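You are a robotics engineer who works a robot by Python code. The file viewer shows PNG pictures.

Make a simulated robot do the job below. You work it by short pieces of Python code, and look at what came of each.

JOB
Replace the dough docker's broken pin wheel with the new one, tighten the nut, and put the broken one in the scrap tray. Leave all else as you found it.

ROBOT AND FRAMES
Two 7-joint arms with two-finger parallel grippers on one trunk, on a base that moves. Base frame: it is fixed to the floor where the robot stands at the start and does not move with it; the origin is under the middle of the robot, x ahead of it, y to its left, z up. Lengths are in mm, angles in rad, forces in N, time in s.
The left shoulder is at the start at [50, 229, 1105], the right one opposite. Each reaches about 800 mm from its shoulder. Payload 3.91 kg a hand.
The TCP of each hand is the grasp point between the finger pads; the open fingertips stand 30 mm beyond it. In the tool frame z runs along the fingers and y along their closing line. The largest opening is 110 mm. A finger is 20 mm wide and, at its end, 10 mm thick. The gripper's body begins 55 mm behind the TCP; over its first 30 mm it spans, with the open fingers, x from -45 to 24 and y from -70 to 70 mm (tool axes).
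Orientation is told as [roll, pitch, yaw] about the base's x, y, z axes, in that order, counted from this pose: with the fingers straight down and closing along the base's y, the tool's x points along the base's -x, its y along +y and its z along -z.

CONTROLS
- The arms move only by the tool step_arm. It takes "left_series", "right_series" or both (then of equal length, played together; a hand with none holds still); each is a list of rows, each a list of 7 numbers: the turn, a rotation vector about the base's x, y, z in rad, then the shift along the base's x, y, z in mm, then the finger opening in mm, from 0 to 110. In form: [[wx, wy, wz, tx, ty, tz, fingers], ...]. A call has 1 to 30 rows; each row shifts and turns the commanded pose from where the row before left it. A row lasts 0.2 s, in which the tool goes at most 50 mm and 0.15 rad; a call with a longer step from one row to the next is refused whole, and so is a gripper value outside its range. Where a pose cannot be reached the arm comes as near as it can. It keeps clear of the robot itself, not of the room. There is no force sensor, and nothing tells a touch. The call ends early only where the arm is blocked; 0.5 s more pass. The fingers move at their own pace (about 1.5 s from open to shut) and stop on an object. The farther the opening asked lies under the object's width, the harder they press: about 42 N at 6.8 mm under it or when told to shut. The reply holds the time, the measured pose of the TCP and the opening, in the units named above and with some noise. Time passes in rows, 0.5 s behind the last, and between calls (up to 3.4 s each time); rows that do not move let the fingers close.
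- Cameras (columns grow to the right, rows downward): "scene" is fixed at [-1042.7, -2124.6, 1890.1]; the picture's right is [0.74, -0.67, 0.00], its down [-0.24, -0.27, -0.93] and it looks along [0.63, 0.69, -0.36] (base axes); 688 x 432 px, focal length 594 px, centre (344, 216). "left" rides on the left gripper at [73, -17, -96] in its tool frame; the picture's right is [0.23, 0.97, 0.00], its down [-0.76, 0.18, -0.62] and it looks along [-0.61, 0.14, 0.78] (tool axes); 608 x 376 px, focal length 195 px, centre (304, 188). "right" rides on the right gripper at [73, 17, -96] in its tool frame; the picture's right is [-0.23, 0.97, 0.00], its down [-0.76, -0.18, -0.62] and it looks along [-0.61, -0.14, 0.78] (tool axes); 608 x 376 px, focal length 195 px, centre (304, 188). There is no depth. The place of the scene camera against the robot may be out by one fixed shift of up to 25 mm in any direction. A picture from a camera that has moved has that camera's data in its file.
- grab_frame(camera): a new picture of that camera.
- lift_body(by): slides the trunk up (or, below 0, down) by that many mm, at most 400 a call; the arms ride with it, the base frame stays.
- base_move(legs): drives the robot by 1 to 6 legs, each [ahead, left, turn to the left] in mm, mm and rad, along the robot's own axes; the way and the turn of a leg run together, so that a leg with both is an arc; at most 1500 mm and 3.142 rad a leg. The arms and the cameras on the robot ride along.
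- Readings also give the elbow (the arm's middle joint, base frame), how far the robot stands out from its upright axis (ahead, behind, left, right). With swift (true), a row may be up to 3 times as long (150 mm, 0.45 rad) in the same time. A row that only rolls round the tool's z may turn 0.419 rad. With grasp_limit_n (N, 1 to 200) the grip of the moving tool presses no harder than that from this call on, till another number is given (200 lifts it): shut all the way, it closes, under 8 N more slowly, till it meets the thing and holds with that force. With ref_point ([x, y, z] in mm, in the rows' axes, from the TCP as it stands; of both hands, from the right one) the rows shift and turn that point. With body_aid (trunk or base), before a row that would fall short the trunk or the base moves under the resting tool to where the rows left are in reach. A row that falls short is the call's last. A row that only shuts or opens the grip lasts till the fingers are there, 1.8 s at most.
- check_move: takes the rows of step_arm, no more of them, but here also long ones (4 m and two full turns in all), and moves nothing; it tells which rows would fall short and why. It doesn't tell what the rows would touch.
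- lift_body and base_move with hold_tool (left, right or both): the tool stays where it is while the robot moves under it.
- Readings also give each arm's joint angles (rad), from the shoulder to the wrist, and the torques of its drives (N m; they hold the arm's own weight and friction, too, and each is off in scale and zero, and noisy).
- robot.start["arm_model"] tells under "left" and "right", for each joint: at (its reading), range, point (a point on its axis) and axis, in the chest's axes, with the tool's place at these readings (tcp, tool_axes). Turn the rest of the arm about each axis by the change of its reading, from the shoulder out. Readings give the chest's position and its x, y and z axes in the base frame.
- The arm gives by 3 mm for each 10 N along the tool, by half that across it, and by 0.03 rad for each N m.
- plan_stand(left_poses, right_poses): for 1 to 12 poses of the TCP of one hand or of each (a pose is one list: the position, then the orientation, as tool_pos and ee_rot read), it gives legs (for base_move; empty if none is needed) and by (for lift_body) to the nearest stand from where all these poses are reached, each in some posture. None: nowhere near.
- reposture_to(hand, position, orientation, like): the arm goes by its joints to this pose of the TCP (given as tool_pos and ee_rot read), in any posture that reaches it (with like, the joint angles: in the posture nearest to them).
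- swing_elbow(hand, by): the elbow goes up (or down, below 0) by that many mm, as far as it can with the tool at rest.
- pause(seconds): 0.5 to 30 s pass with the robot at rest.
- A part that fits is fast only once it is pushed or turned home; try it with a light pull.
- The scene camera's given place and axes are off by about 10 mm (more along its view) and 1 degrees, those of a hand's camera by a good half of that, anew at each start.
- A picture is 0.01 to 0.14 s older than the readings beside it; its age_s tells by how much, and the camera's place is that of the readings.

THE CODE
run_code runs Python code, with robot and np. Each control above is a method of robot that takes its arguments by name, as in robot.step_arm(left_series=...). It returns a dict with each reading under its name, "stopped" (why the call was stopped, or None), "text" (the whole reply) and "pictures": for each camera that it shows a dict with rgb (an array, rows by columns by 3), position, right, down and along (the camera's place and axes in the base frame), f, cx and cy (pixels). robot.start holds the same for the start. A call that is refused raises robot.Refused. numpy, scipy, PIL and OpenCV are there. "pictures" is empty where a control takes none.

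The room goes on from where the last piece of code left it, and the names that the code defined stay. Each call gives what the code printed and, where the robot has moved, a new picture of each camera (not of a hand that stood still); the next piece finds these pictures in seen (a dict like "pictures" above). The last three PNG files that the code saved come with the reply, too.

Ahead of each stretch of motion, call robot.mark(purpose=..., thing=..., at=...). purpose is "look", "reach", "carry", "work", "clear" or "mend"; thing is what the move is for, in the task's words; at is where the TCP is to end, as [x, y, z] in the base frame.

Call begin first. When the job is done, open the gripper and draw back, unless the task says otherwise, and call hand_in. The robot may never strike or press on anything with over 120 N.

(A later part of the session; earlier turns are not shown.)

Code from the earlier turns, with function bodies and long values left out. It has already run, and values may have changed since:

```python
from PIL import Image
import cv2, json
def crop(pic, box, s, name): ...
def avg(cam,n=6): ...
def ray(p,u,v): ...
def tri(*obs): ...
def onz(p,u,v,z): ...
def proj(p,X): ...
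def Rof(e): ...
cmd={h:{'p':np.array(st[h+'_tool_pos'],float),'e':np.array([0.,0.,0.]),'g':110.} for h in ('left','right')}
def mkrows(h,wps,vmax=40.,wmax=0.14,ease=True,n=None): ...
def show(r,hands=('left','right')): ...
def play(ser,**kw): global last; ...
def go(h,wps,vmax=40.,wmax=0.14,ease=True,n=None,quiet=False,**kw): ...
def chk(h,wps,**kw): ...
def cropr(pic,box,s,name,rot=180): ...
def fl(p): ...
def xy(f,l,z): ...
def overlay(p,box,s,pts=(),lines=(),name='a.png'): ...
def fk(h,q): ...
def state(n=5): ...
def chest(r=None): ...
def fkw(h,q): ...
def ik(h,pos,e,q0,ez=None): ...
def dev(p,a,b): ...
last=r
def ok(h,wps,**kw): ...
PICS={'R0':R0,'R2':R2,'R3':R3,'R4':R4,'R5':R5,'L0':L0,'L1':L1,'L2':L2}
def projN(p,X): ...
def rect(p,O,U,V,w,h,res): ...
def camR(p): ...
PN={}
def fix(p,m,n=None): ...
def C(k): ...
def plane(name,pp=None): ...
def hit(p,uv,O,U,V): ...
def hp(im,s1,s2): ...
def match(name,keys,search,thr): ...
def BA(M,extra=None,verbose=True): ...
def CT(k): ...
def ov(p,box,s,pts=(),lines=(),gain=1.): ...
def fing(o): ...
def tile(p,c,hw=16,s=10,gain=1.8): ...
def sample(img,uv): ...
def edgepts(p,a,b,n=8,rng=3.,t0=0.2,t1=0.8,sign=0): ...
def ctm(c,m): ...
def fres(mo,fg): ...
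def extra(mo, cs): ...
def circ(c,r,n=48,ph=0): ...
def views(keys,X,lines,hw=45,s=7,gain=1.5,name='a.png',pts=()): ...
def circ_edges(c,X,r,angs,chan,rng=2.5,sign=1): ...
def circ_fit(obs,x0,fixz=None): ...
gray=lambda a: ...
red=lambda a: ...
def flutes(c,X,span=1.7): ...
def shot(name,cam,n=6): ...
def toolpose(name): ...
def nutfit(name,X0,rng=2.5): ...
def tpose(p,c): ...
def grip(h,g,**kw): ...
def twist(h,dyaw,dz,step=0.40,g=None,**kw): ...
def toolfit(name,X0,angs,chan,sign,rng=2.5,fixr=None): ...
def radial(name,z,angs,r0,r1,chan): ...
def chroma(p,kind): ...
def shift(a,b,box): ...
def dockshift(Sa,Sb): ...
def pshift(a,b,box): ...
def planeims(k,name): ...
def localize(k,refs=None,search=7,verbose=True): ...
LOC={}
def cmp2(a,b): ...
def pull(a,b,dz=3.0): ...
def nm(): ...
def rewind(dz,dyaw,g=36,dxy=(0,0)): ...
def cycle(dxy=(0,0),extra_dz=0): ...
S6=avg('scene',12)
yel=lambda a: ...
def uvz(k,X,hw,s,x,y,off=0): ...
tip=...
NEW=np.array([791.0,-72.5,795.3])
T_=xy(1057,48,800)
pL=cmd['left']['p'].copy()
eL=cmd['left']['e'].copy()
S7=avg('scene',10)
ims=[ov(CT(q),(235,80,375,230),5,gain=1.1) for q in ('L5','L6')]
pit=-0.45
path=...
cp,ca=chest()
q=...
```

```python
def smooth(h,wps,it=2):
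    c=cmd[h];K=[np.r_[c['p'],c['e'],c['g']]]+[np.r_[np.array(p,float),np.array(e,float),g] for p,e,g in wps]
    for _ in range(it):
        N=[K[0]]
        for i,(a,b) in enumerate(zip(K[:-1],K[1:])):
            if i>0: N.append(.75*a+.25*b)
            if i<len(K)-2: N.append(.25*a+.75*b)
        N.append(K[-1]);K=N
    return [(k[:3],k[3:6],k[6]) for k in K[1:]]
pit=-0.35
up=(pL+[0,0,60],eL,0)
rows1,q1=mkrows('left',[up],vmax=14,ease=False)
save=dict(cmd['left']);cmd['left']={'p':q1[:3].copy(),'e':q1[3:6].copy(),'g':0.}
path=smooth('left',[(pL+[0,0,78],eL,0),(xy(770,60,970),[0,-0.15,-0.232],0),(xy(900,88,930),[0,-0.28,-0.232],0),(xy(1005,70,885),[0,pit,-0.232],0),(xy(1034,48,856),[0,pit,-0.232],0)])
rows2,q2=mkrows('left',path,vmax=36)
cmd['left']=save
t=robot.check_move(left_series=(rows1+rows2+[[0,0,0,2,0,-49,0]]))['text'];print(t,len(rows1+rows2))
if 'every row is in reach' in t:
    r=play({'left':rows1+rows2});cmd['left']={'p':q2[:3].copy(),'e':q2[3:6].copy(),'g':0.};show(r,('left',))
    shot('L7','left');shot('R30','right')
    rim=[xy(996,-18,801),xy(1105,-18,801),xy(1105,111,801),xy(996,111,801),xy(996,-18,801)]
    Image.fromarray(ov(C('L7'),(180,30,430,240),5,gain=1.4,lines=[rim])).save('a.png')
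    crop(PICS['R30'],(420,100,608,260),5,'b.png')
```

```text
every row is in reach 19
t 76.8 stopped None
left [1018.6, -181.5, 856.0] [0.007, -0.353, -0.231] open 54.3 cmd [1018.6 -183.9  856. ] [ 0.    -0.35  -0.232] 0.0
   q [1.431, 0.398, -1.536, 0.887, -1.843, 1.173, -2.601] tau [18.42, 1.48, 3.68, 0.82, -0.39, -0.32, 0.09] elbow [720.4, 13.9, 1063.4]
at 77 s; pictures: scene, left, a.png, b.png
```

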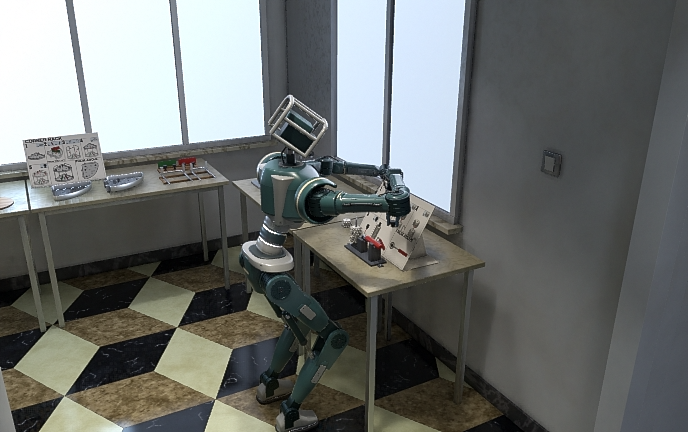

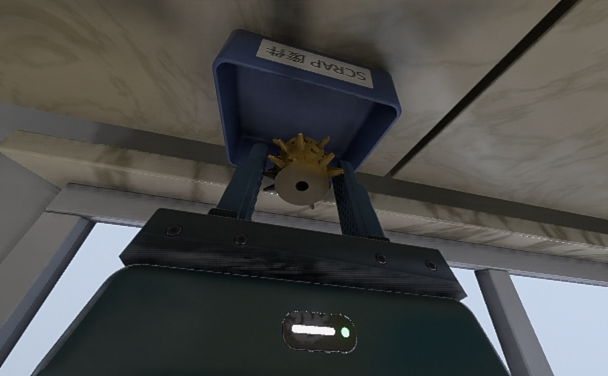

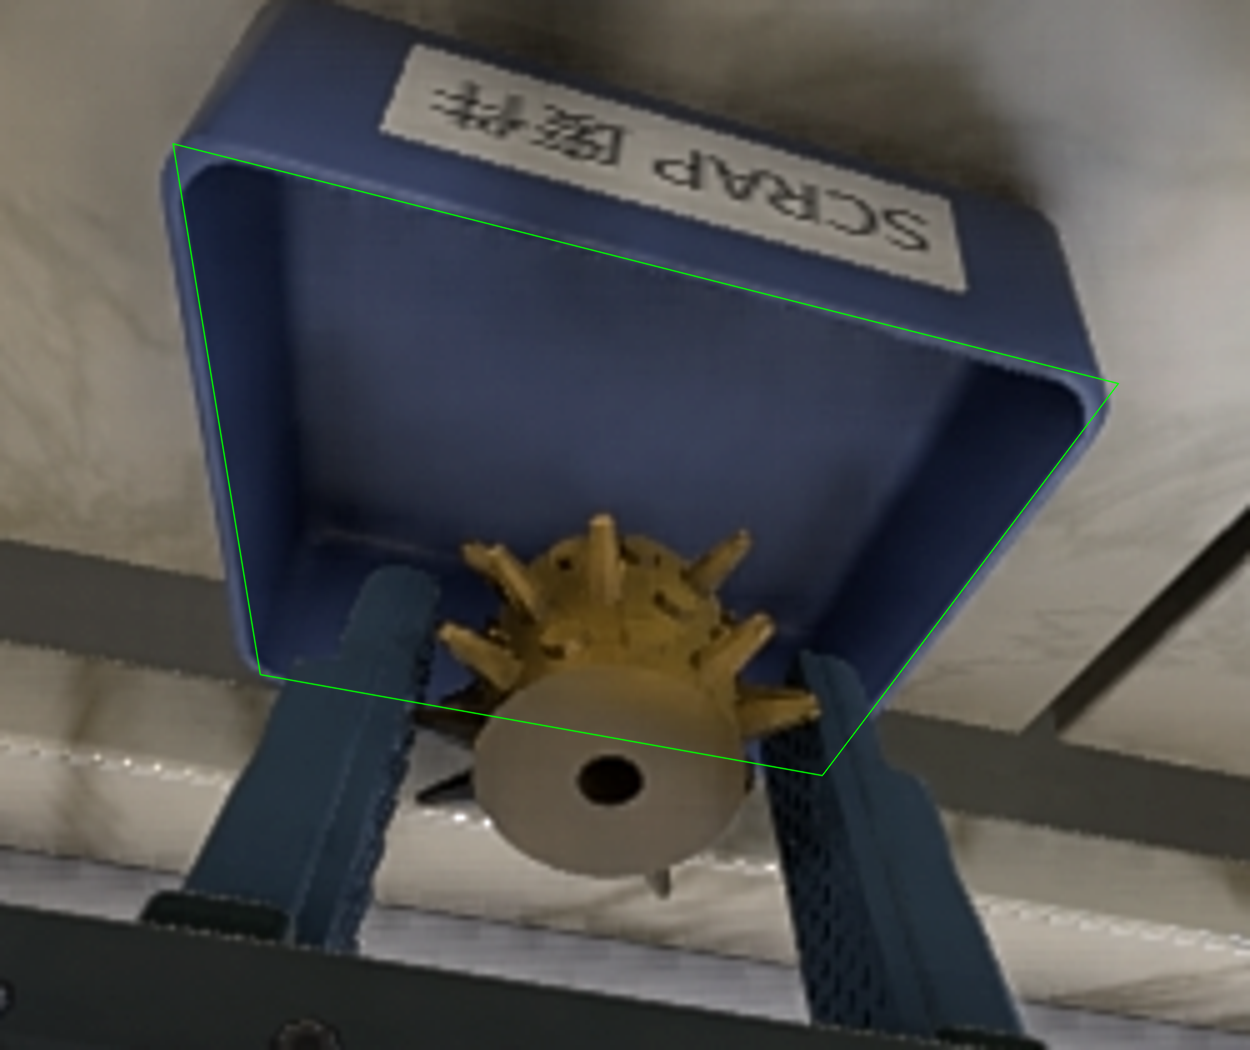

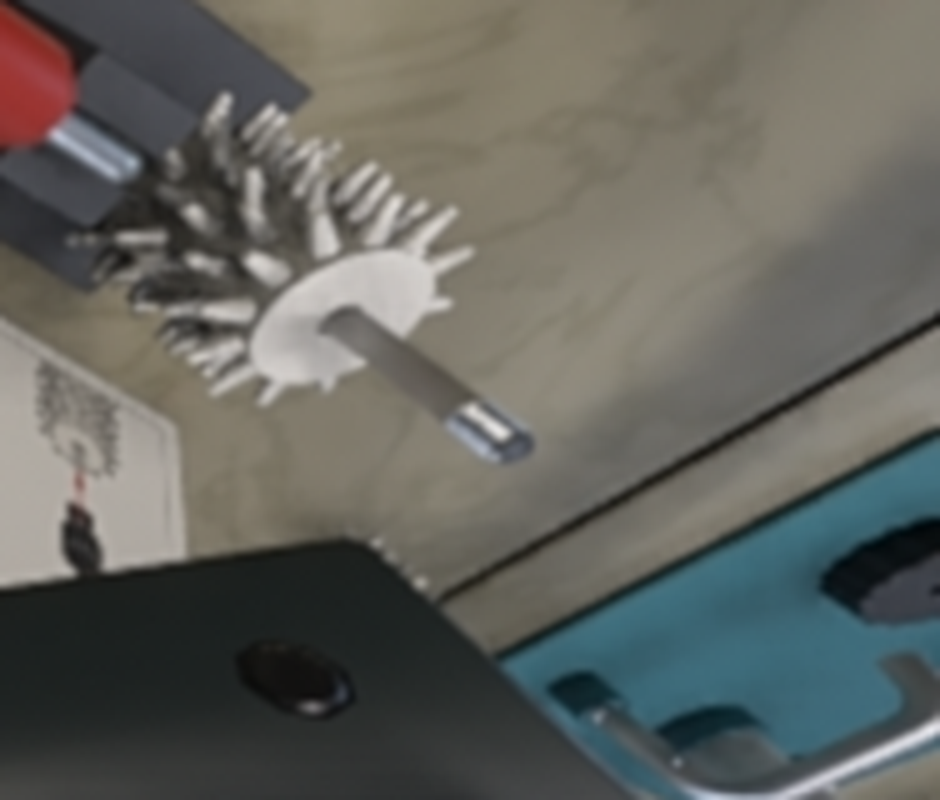

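```python
robot.mark(purpose='carry',thing='broken pin wheel (into the scrap tray)',at=[float(v) for v in xy(1035,45,807)])
r=go('left',[(xy(1035,45,806.5),[0,pit,-0.232],0)],vmax=16)
robot.mark(purpose='clear',thing='broken pin wheel',at=[float(v) for v in xy(1028,50,866)])
r=grip('left',68)
shot('L8','left')
r=go('left',[(xy(1028,50,866),[0,pit,-0.232],70)],vmax=25)
shot('L9','left')
ims=[ov(C(q),(190,20,420,240),3,gain=1.5,lines=[rim]) for q in ('L8','L9')];Image.fromarray(np.hstack(ims)).save('a.png')
```

```text
t 78.4 stopped None
left [1018.8, -185.5, 805.8] [0.005, -0.351, -0.23] open 54.3 cmd [1019.  -187.   806.5] [ 0.    -0.35  -0.232] 0.0
   q [1.353, 0.342, -1.55, 0.785, -1.857, 1.079, -2.628] tau [18.2, 1.43, 3.33, 0.89, -0.33, -0.26, 0.06] elbow [715.6, 0.4, 1041.3]
t 79.0 stopped None
left [1018.9, -185.3, 805.8] [0.005, -0.351, -0.23] open 68.5 cmd [1019.  -187.   806.5] [ 0.    -0.35  -0.232] 68.0
   q [1.353, 0.342, -1.55, 0.785, -1.857, 1.079, -2.628] tau [18.16, 0.77, 3.23, 0.63, -0.29, -0.22, 0.05] elbow [715.6, 0.4, 1041.3]
t 80.4 stopped None
left [1012.5, -180.2, 866.6] [-0.004, -0.35, -0.229] open 69.4 cmd [1013.2 -180.6  866. ] [ 0.    -0.35  -0.232] 70.0
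   q [1.443, 0.424, -1.534, 0.935, -1.836, 1.187, -2.583] tau [18.16, 1.43, 3.87, 0.68, -0.32, -0.17, 0.04] elbow [716.1, 24.7, 1070.5]
at 80 s; pictures: scene, left, a.png
```

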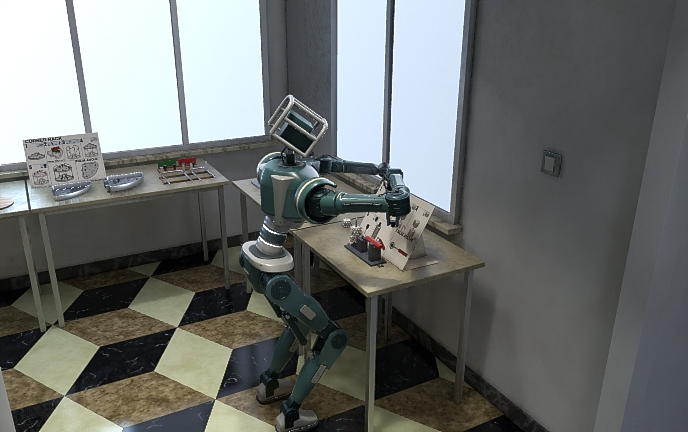

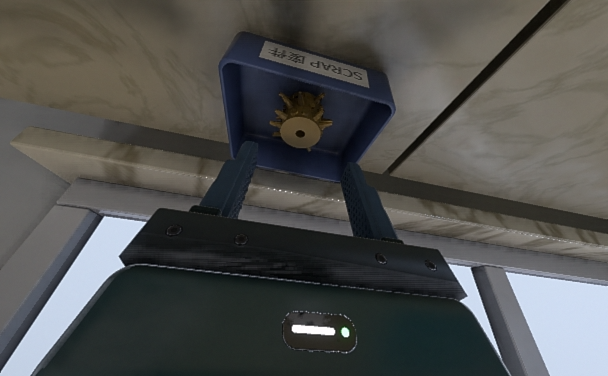

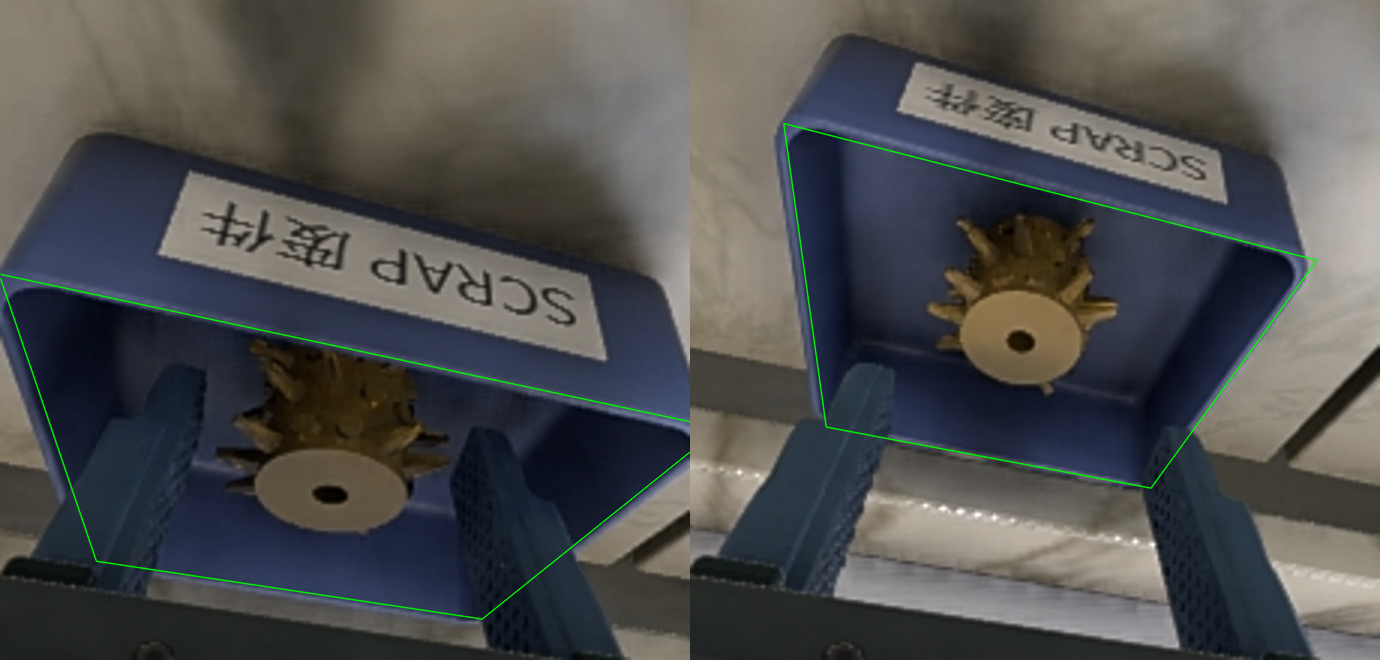

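```python
path=smooth('left',[(xy(960,92,880),[0,-0.25,-0.232],74),([789.5,-72.5,880],[0,0,-0.232],76),([789.5,-72.5,845],[0,0,-0.232],76)])
if ok('left',path+[([789.5,-72.5,795],[0,0,-0.232],76)]):
    robot.mark(purpose='reach',thing='new pin wheel',at=[789.5,-72.5,795])
    r=go('left',path,vmax=36)
    shot('L10','left');LOC['L10']=localize('L10')
    def hole(c,X,rad=4.5,rng=2.0):
        X=np.array([*X[:3],rad],float)
        for it in range(3):
            uv=circ_edges(c,X[:3],X[3],np.linspace(0,2*np.pi,40),gray,rng=rng,sign=1)
            z=X[2];X,sd=circ_fit([(c,uv)],X,fixz=z);X[2]=z
        return X,sd
    views(['L10'],NEW,[circ(NEW,18.45),circ(NEW,4.5)],hw=55,s=8,gain=1.1)
    print(hole(C('L10'),NEW,rng=3))
```

```text
every row is in reach
t 82.6 stopped None
left [789.7, -72.2, 845.9] [0.004, -0.002, -0.228] open 75.3 cmd [789.5 -72.5 845. ] [ 0.     0.    -0.232] 76.0
   q [1.415, 1.011, -1.6, 1.897, -1.707, 1.447, -2.238] tau [11.73, 1.95, 4.73, 0.54, -0.08, 0.08, 0.0] elbow [644.1, 186.8, 1076.7]
L10 19 med px 0.13 sd [0.47 0.31 0.17] tcp [791.06 -73.13 844.95] [ 0.0051 -0.0001 -0.2291]
(array([792.5761, -72.5396, 795.3   ,   4.3636]), np.float64(0.1092289959192329))
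at 83 s; pictures: scene, left, a.png
```

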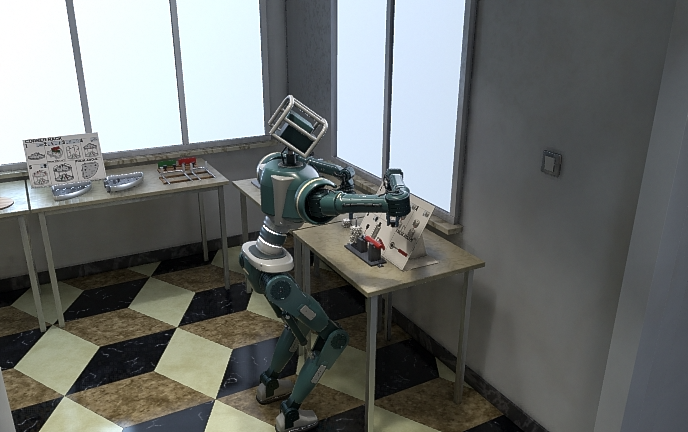

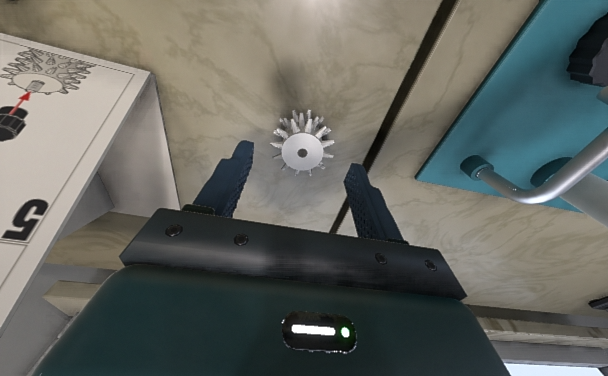

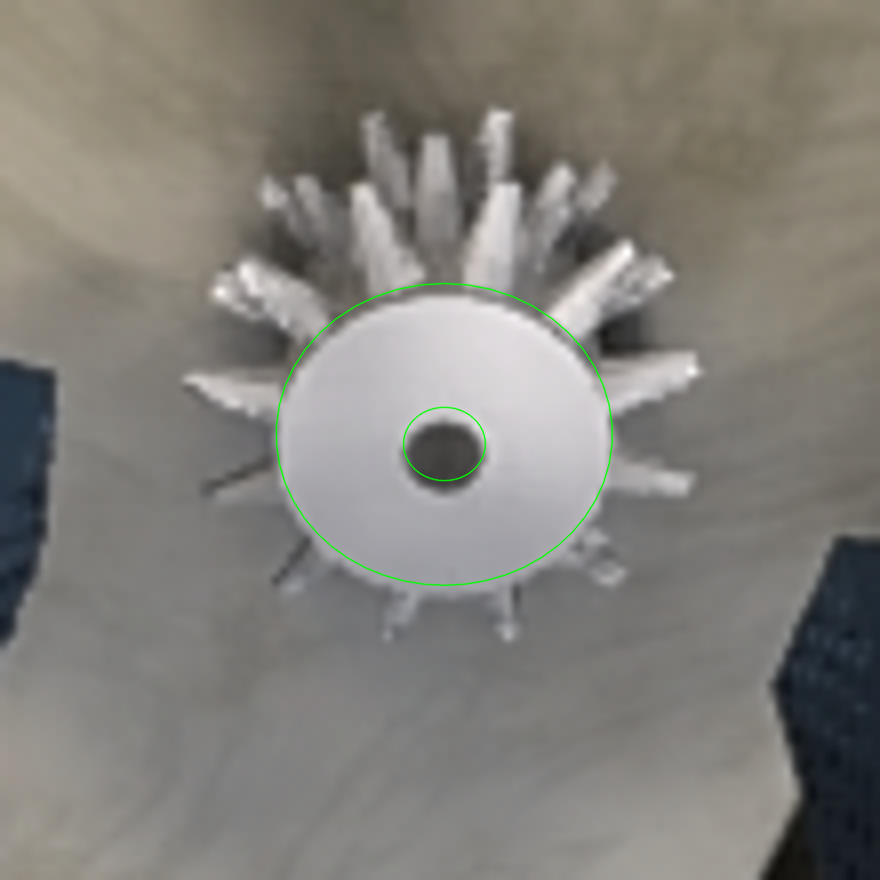

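```python
r=go('left',[([790.6,-72.1,795],[0,0,-0.232],72)],vmax=17)
shot('L11','left')
r=grip('left',0,grasp_limit_n=22)
shot('L12','left');LOC['L12']=localize('L12')
def hubfit(k,z0=0.5):
    c=CT(k);out=[]
    h,sd=hole(c,[0,0,z0],rng=2.5)
    X=np.array([h[0],h[1],z0,18.4])
    return h,sd
for k in ('L6','L7','L11','L12'): print(k,hubfit(k))
ims=[ov(CT(q),(245,110,365,225),5,gain=1.1,lines=[circ([0.3,0.2,0.5],18.3),circ([0.3,0.2,0.5],4.4)]) for q in ('L6','L12')];Image.fromarray(np.hstack(ims)).save('a.png')
```

```text
t 84.1 stopped None
left [790.9, -71.0, 795.2] [0.004, 0.0, -0.228] open 73.3 cmd [790.6 -72.1 795. ] [ 0.     0.    -0.232] 72.0
   q [1.323, 0.979, -1.639, 1.84, -1.787, 1.347, -2.244] tau [11.49, 2.46, 4.61, 1.28, -0.21, -0.01, 0.0] elbow [646.4, 178.1, 1057.3]
t 85.2 stopped None
left [790.9, -70.9, 795.1] [0.004, 0.0, -0.226] open 54.2 cmd [790.6 -72.1 795. ] [ 0.     0.    -0.232] 0.0
   q [1.323, 0.979, -1.639, 1.84, -1.787, 1.347, -2.244] tau [11.98, 1.98, 4.68, 1.15, -0.16, 0.1, 0.05] elbow [646.4, 178.1, 1057.3]
L12 14 med px 0.14 sd [0.37 0.41 0.21] tcp [792.05 -72.58 794.58] [ 0.0088  0.0003 -0.2271]
L6 (array([0.0965, 0.0964, 0.5   , 4.39  ]), np.float64(0.110952504213004))
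L7 (array([0.0985, 0.1224, 0.5   , 4.3901]), np.float64(0.09357252349021766))
L11 (array([-1.1006,  0.6474,  0.5   ,  4.4904]), np.float64(0.09896594434811731))
L12 (array([-1.3171,  0.0695,  0.5   ,  4.4878]), np.float64(0.08645489799628914))
at 85 s; pictures: scene, left, a.png
```

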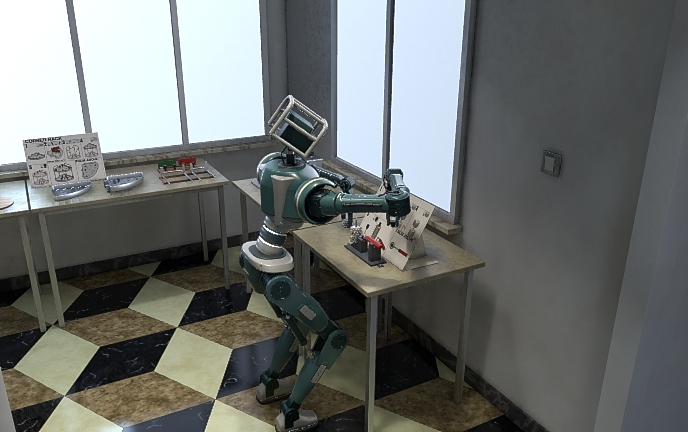

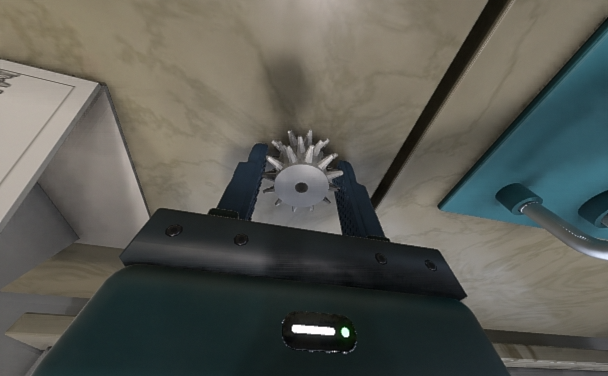

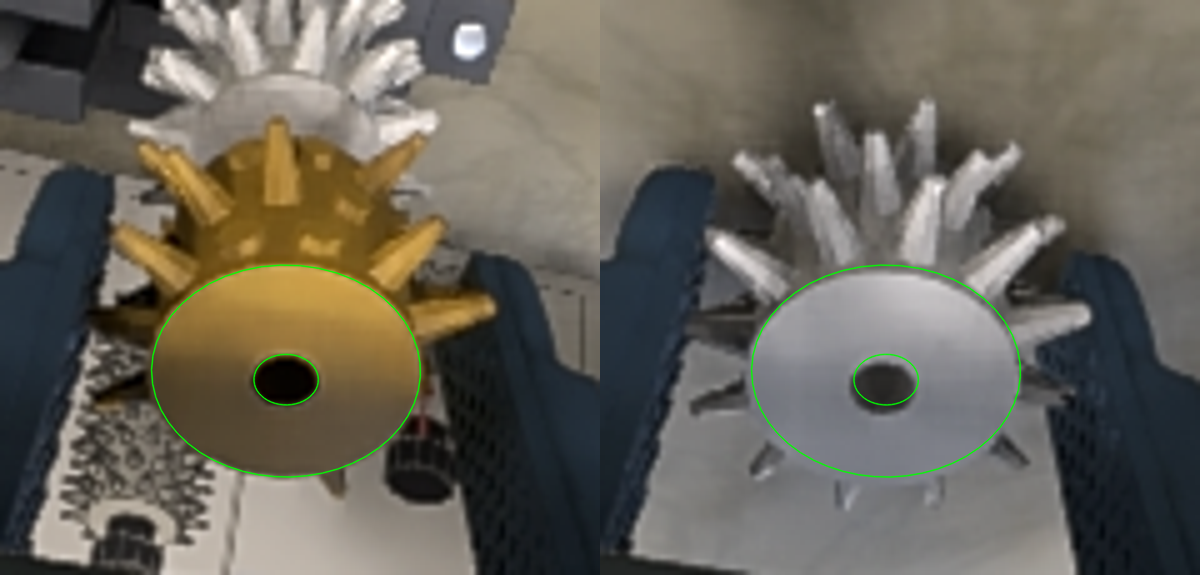

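```python
def holeuv(k,X,rad=4.4):
    h,sd=hole(C(k),X,rad,rng=3);return proj(C(k),h[:3])
N0=np.array([792.3,-72.5,795.3])
ks=['L3','L4','L5','L6','L10','R11','R15','R6']
obs=[(C(k),*holeuv(k,N0)) for k in ks]
print('all',tri(*obs));print('left only',tri(*obs[:5]))
# second wheel's top and the axle's tip
PN['R30']=PN['R27'].copy();LOC['R30']=localize('R30')
W2=np.array([648.3,-300.3,865.2,18.4])
for it in range(3):
    c=C('R30');d=W2[:3]-c['position'];az=np.arctan2(d[1],d[0])
    o1=(c,circ_edges(c,W2[:3],W2[3],np.linspace(0,2*np.pi,80),gray,sign=-1,rng=2.0))
    c=C('L6');d=W2[:3]-c['position'];az=np.arctan2(d[1],d[0])
    o2=(c,circ_edges(c,W2[:3],W2[3],az+np.pi+np.linspace(-1,1,30),gray,sign=-1,rng=1.5))
    W2,sd=circ_fit([o1,o2],W2);print(W2,sd)
views(['R30'],np.array([648.3,-300.3,890]),[circ(W2,W2[3]),circ(tip,3.5),circ([tip[0],tip[1],901.2],4)],hw=45,s=10,gain=1.2)
for k,z in (('L6',-1.1),('L12',-0.7)):
    c=CT(k);h,_=hole(c,[0.5,0,z]);X=np.array([h[0],h[1],z,18.4])
    for it in range(3):
        uv=circ_edges(c,X[:3],X[3],np.linspace(0,2*np.pi,120),gray,rng=1.0,sign=0 or -1)
        X,sd=circ_fit([(c,uv)],X,fixz=z);X[2]=z
    print(k,h,X,sd)
```

```text
all (array([791.7, -72.4, 795.8]), [0.1, 0.3, 0.1, 0.0, 0.5, 0.1, 0.0, 0.0])
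left only (array([791.8, -72.4, 795.8]), [0.1, 0.3, 0.1, 0.0, 0.5])
R30 155 med px 0.07 sd [0.2  0.11 0.14] tcp [ 654.43 -517.79  964.87] [-0.0002 -0.0018  0.4884]
[ 646.9907 -299.754   865.4703   18.4784] 0.4834165212656795
[ 646.8267 -299.767   865.6263   18.5749] 0.4415926016494541
[ 646.78   -299.8346  865.6839   18.5703] 0.452627682792945
L6 [ 1.336  -0.1849 -1.1     4.3188] [ 0.6895 -0.1587 -1.1    18.8437] 0.2821047726205805
L12 [-0.3684 -0.1287 -0.7     4.4384] [-0.3281 -0.1093 -0.7    18.5403] 0.21700102874870525
at 85 s; pictures: a.png
```

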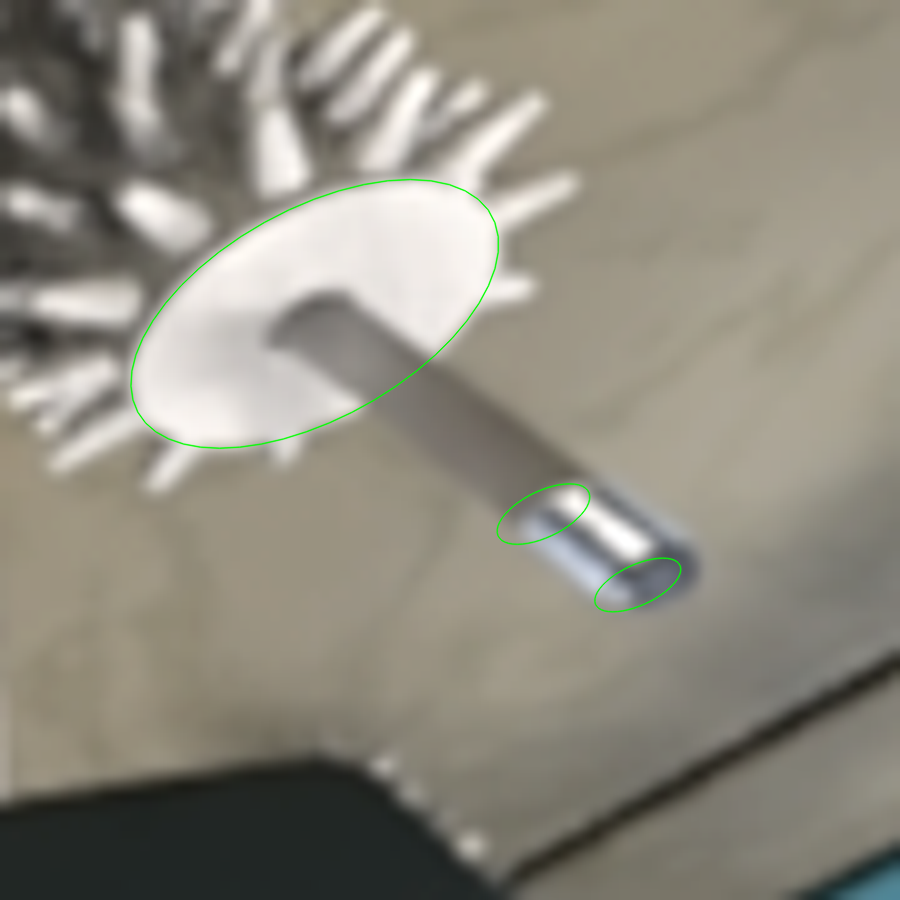

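```python
def toprect(k,X,half=12,res=0.05):
    n=int(2*half/res)
    im=rect(C(k),np.array([X[0]-half,X[1]+half,X[2]]),np.array([1.,0,0]),np.array([0,-1.,0]),n,n,res)
    return im
def grid(im,half,res,r=4):
    im=im.copy();c=int(half/res)
    cv2.circle(im,(c,c),int(r/res),(0,255,0),1,cv2.LINE_AA)
    for i in range(-int(half),int(half)+1,1):
        p=c+int(i/res);L_=10 if i%5==0 else 4
        cv2.line(im,(p,c-L_),(p,c+L_),(255,0,0),1);cv2.line(im,(c-L_,p),(c+L_,p),(255,0,0),1)
    return im
Image.fromarray(np.hstack([grid(toprect(k,tip),12,0.05) for k in ('R27','R30','L3')])).save('b.png')
path=smooth('left',[([790.6,-72.1,865],[0,0,-0.232],0),(xy(730,75,955),[0,0,-0.232],0),(xy(702,-60,985),[0,0,-0.232],0),([645.3,-300.2,985],[0,0,-0.232],0),([645.3,-300.2,958],[0,0,-0.232],0)])
if ok('left',path):
    robot.mark(purpose='carry',thing='new pin wheel (onto the axle)',at=[645.3,-300.2,901])
    r=go('left',path,vmax=34)
    shot('L13','left');LOC['L13']=localize('L13');shot('R31','right');LOC['R31']=localize('R31')
    print(hole(CT('L13'),[0,0,-1.2]))
    a=ov(C('L13'),(245,85,365,225),5,gain=1.1,lines=[circ(W2,W2[3])]);b=ov(C('R31'),(450,120,590,260),5,gain=1.2)
    Image.fromarray(np.hstack([a,b])).save('a.png')
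```

```text
every row is in reach
t 88.5 stopped None
left [645.6, -298.7, 957.9] [0.004, 0.0, -0.228] open 54.2 cmd [ 645.3 -300.2  958. ] [ 0.     0.    -0.232] 0.0
   q [1.662, 0.321, -1.51, 1.97, -1.457, 1.625, -1.48] tau [12.58, 0.83, 4.62, -0.86, -0.22, 0.02, 0.1] elbow [719.7, -10.7, 1131.0]
L13 175 med px 0.1 sd [0.22 0.14 0.11] tcp [ 648.03 -298.86  956.97] [ 0.0023  0.     -0.2264]
R31 151 med px 0.07 sd [0.2  0.12 0.14] tcp [ 654.43 -517.55  964.84] [ 0.     -0.0024  0.4886]
(array([-0.0354, -0.1893, -1.2   ,  4.3245]), np.float64(0.07929943838032956))
at 88 s; pictures: scene, left, b.png, a.png
```

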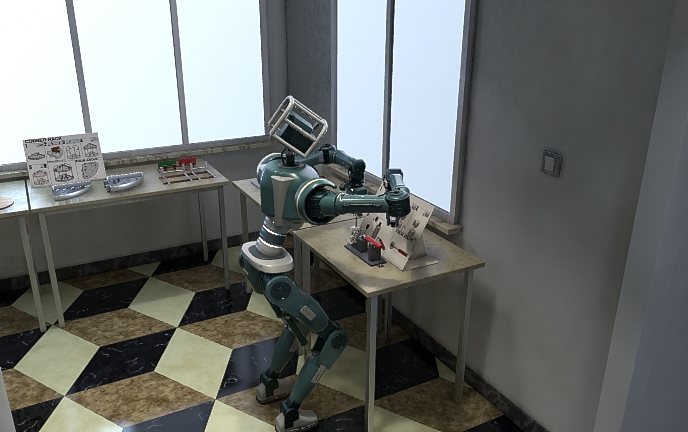

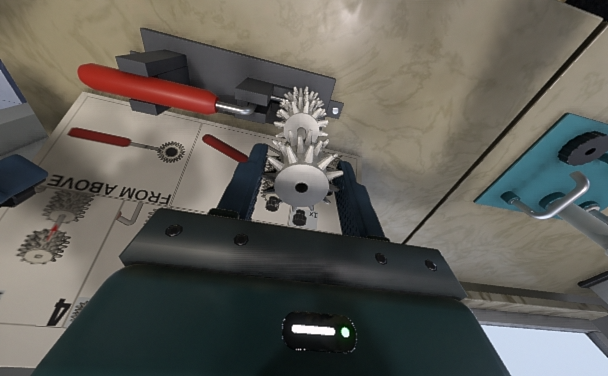

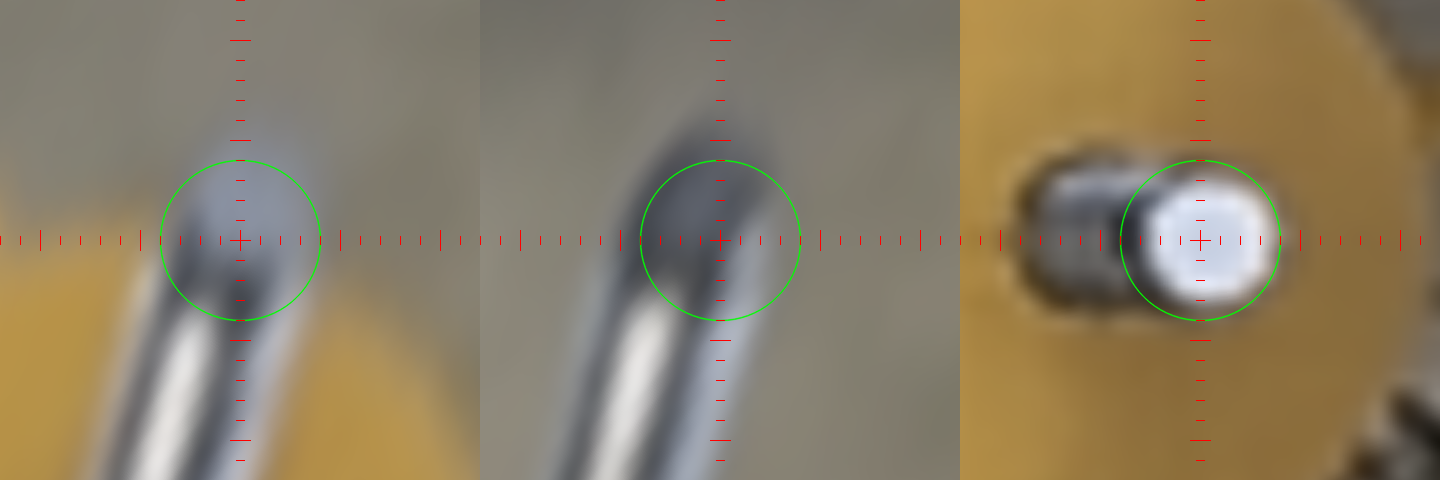

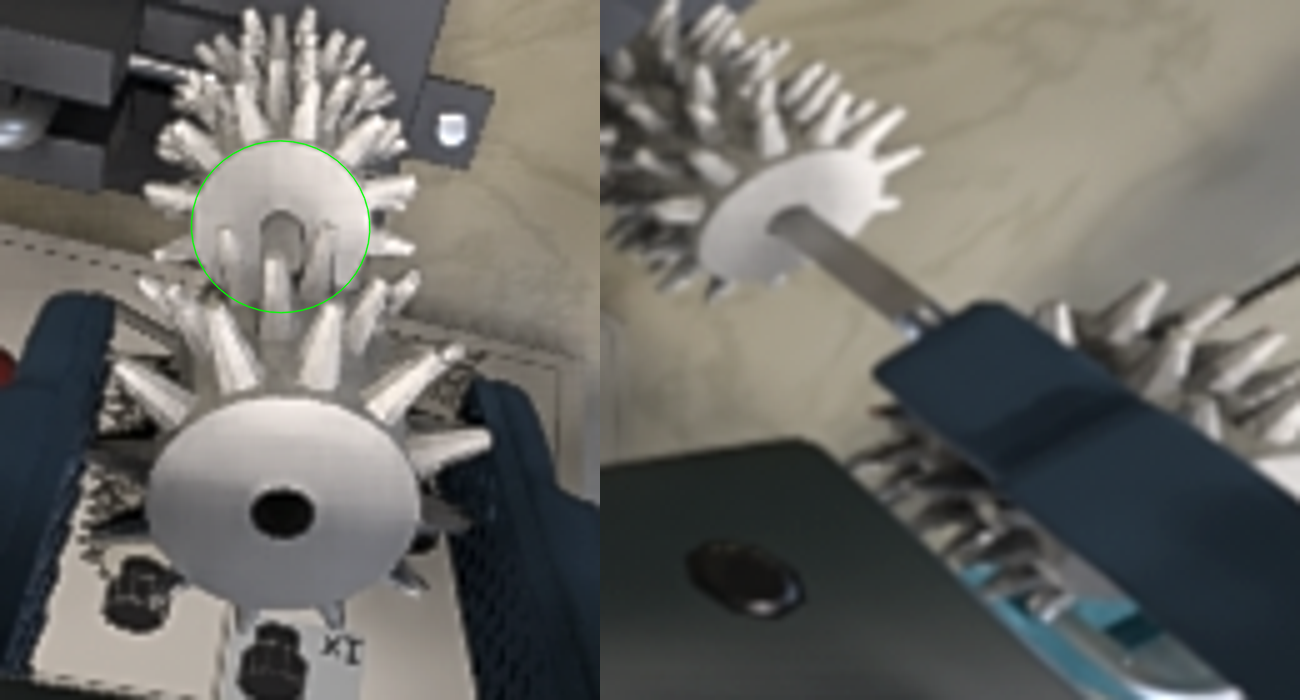

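```python
TIP=np.array([647.15,-300.3,913.8])
p=cmd['left']['p']+[-0.9,-0.9,-6]
r=go('left',[(p,eL,0)],n=3)
shot('L14','left');LOC['L14']=localize('L14')
def bore(k):
    tp,Rt=LOC[k];h,_=hole(CT(k),[0,0,-1.2]);b=tp+Rt@h[:3];print('bore top',b,'off tip',b[:2]-TIP[:2],'bottom above tip',b[2]-36-TIP[2]);return b
bore('L13');b=bore('L14')
```

```text
t 89.3 stopped None
left [644.6, -300.2, 950.9] [0.007, -0.003, -0.224] open 54.2 cmd [ 644.4 -301.1  952. ] [ 0.     0.    -0.232] 0.0
   q [1.653, 0.316, -1.522, 1.976, -1.471, 1.616, -1.471] tau [12.69, 1.09, 4.77, -0.29, -0.21, -0.01, 0.08] elbow [721.2, -10.5, 1127.5]
L14 175 med px 0.09 sd [0.21 0.14 0.12] tcp [ 645.99 -299.83  950.36] [ 0.0039 -0.0022 -0.226 ]
bore top [ 648.0259 -299.054   958.1727] off tip [0.8759 1.246 ] bottom above tip 8.372705967562297
bore top [ 645.9866 -300.0261  951.5573] off tip [-1.1634  0.2739] bottom above tip 1.757262943625392
at 89 s; pictures: scene, left
```

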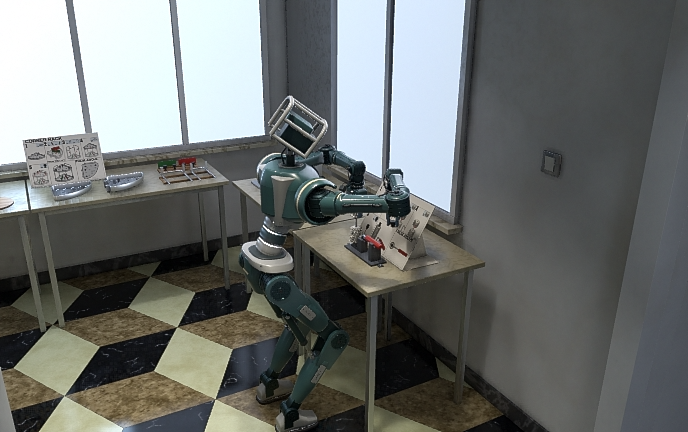

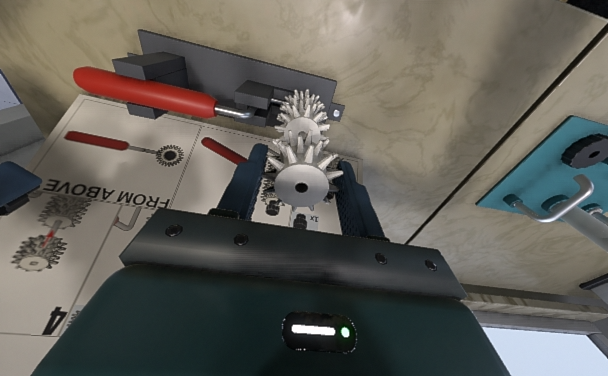

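```python
rows=[[0,0,0,0.75,-0.2,-0.8,0],[0,0,0,0,0,-1.4,0],[0,0,0,0,0,-2.2,0],[0,0,0,0,0,-2.2,0],[0,0,0,0,0,-1.4,0]]
r=play({'left':rows});cmd['left']['p']+=np.sum(rows,0)[3:6];show(r,('left',))
shot('L15','left');LOC['L15']=localize('L15');b=bore('L15');shot('R32','right')
print(hole(CT('L15'),[0,0,-1.2]));print('axle in right view',pshift('R31','R32',(470,145,505,180)),'handle',pshift('R31','R32',(340,55,445,135)))
a=ov(C('L15'),(245,85,365,225),5,gain=1.1,lines=[circ(W2,W2[3])]);b_=ov(C('R31')|{'rgb':PICS['R32']['rgb']},(450,120,590,260),5,gain=1.2)
Image.fromarray(np.hstack([a,b_])).save('a.png')
```

```text
t 90.6 stopped None
left [646.0, -299.6, 943.6] [0.006, -0.001, -0.226] open 54.2 cmd [ 645.2 -301.3  944. ] [ 0.     0.    -0.232] 0.0
   q [1.639, 0.318, -1.534, 1.976, -1.491, 1.604, -1.475] tau [12.68, 0.97, 4.8, -0.63, -0.22, 0.01, 0.01] elbow [723.2, -9.6, 1124.0]
L15 172 med px 0.09 sd [0.21 0.14 0.11] tcp [ 647.06 -299.9   942.72] [ 0.0032  0.     -0.2261]
bore top [ 647.0448 -300.1019  943.9188] off tip [-0.1052  0.1981] bottom above tip -5.881239017107191
(array([-0.0313, -0.1971, -1.2   ,  4.3206]), np.float64(0.08070564506051699))
axle in right view [ 0.03 -0.01] handle [0.   0.07]
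at 91 s; pictures: scene, left, a.png
```

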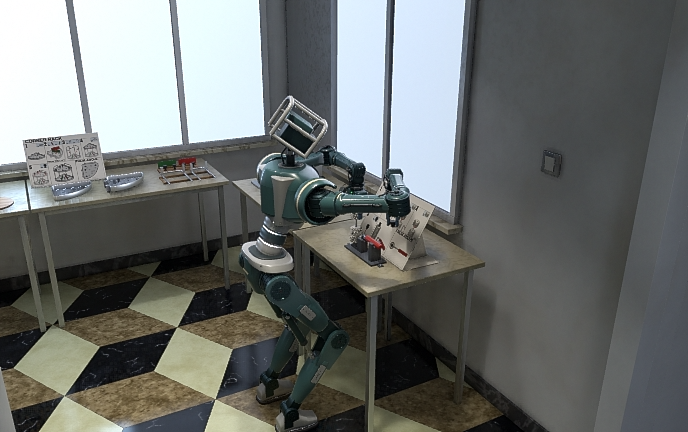

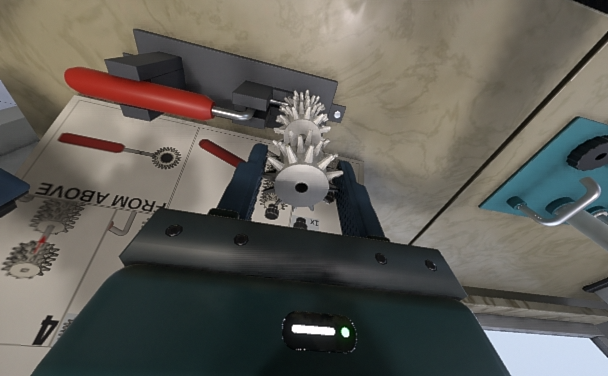

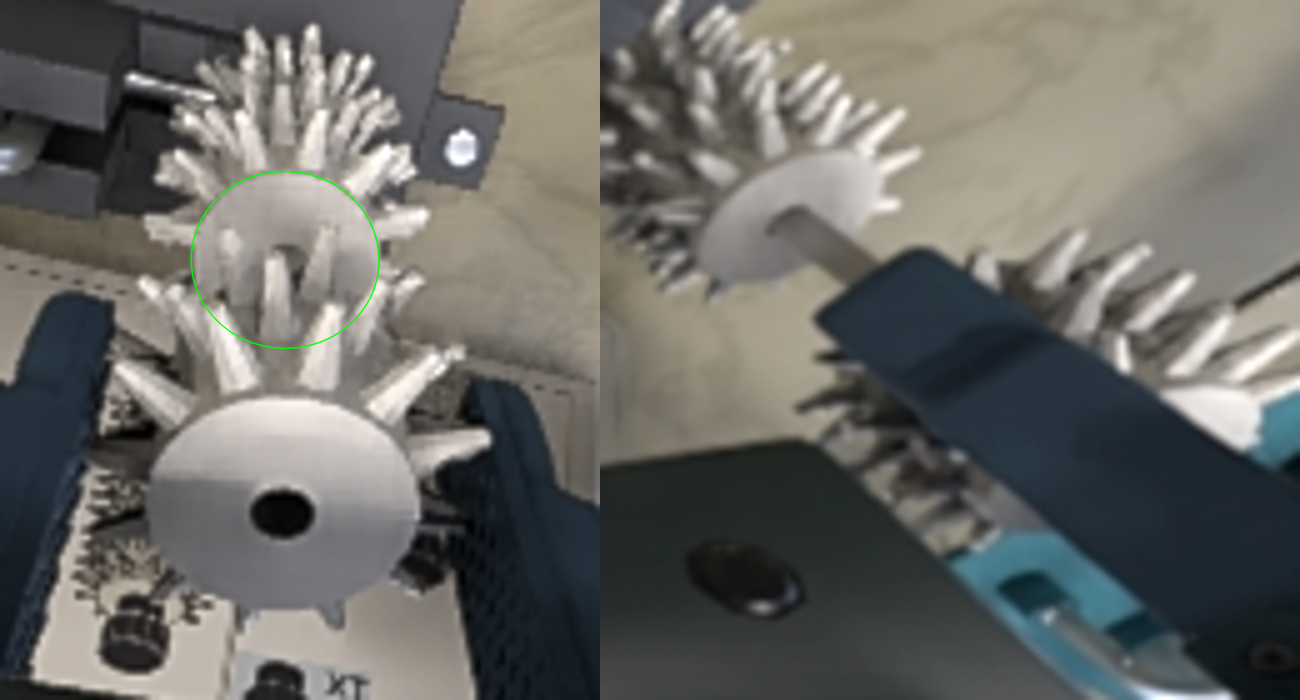

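```python
p=cmd['left']['p']+[0,0.2,-43.6]
r=go('left',[(p,eL,0)],vmax=7)
shot('L16','left');LOC['L16']=localize('L16');shot('R33','right')
tp,Rt=LOC['L16'];print('wheel top z',(tp+Rt@[0,-0.2,-1.2]),'shift in hand',pshift('L15','L16',(275,140,335,178)))
ims=[ov(CT(q),(245,90,365,225),5,gain=1.1) for q in ('L5','L16')];Image.fromarray(np.hstack(ims)).save('a.png')
```

```text
t 92.5 stopped None
left [644.6, -301.7, 901.1] [0.006, -0.001, -0.226] open 54.2 cmd [ 645.2 -301.1  900.4] [ 0.     0.    -0.232] 0.0
   q [1.566, 0.314, -1.604, 1.979, -1.59, 1.546, -1.47] tau [11.79, 1.23, 4.21, 0.12, -0.33, -0.02, 0.01] elbow [721.9, -13.3, 1100.2]
L16 157 med px 0.11 sd [0.19 0.14 0.12] tcp [ 645.96 -300.86  900.07] [ 0.0035 -0.001  -0.2264]
wheel top z [ 645.914  -301.0565  901.2645] shift in hand [0.01 0.02]
at 93 s; pictures: scene, left, a.png
```

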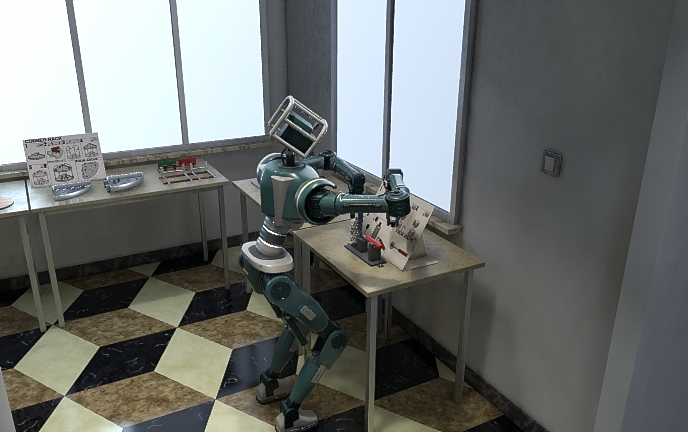

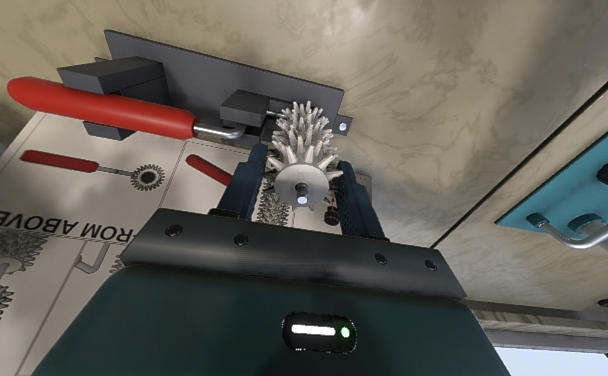

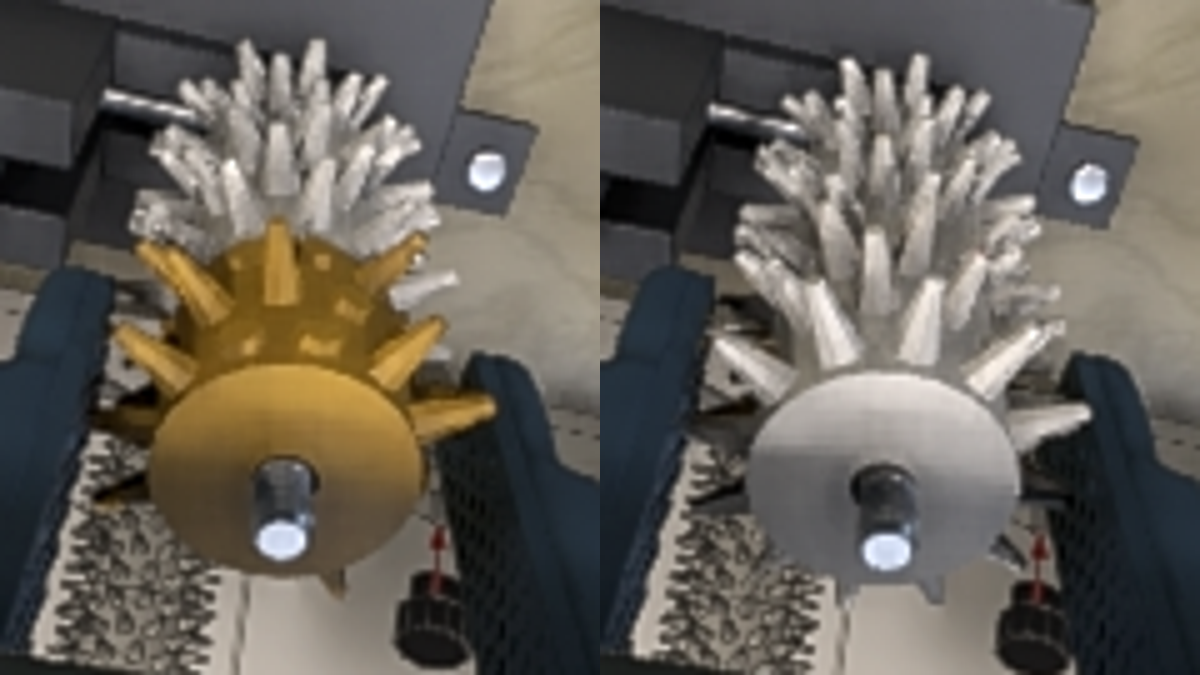

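```python
lp=xy(690,100,965)
robot.mark(purpose='clear',thing='new pin wheel',at=[float(v) for v in lp])
r=grip('left',74)
pL=cmd['left']['p'].copy()
path=[(pL+[0,0,40],eL,74)]+smooth('left',[(pL+[0,0,40.1],eL,74),(pL+[0,0,75],eL,74),(lp,[0,0,-0.6],74)])
if ok('left',path):
    r=go('left',path,vmax=32,grasp_limit_n=200)
    shot('L17','left');LOC['L17']=localize('L17');shot('R34','right');LOC['R34']=localize('R34')
    print('nut in right hand',pshift('R26','R34',(297,170,325,185)),last['right_opening'])
    Image.fromarray(np.hstack([grid(toprect(k,TIP),12,0.05) for k in ('R30','R34','L17')])).save('b.png')
    W3=np.array([646.2,-300.8,901.2,18.45])
    for it in range(3):
        obs=[(C(k),circ_edges(C(k),W3[:3],W3[3],np.linspace(0,2*np.pi,80),gray,sign=-1,rng=2.0)) for k in ('R34','L17')]
        W3,sd=circ_fit(obs,W3);print(W3,sd)
    views(['R34','L17'],W3[:3],[circ(W3,W3[3]),circ(TIP,3.3)],hw=45,s=7,gain=1.1)
```

```text
t 93.3 stopped None
left [644.5, -301.3, 900.1] [0.006, 0.0, -0.226] open 74.1 cmd [ 645.2 -301.1  900.4] [ 0.     0.    -0.232] 74.0
   q [1.564, 0.314, -1.606, 1.979, -1.592, 1.545, -1.47] tau [13.37, 0.59, 4.78, 0.44, -0.15, 0.09, 0.06] elbow [721.9, -13.3, 1100.2]
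every row is in reach
t 96.1 stopped None
left [695.2, -55.2, 963.8] [0.003, -0.005, -0.598] open 74.1 cmd [694.9 -56.5 965. ] [ 0.   0.  -0.6] 74.0
   q [1.606, 1.206, -1.417, 2.286, -1.443, 1.7, -2.417] tau [9.39, 0.02, 3.99, -0.79, -0.12, 0.17, 0.09] elbow [602.0, 227.1, 1110.6]
L17 209 med px 0.09 sd [0.18 0.13 0.16] tcp [695.34 -55.23 964.22] [ 0.0013 -0.0028 -0.5977]
R34 162 med px 0.09 sd [0.19 0.1  0.13] tcp [ 654.19 -517.81  964.9 ] [-0.0001 -0.0019  0.4875]
nut in right hand [0.01 0.16] 25.9
[ 646.2201 -301.364   901.5796   18.5948] 0.41921972827097187
[ 646.2359 -301.4071  901.6115   18.6386] 0.46013653654286957
[ 646.2426 -301.4016  901.6034   18.6354] 0.49214837413292023
at 96 s; pictures: scene, left, b.png, a.png
```

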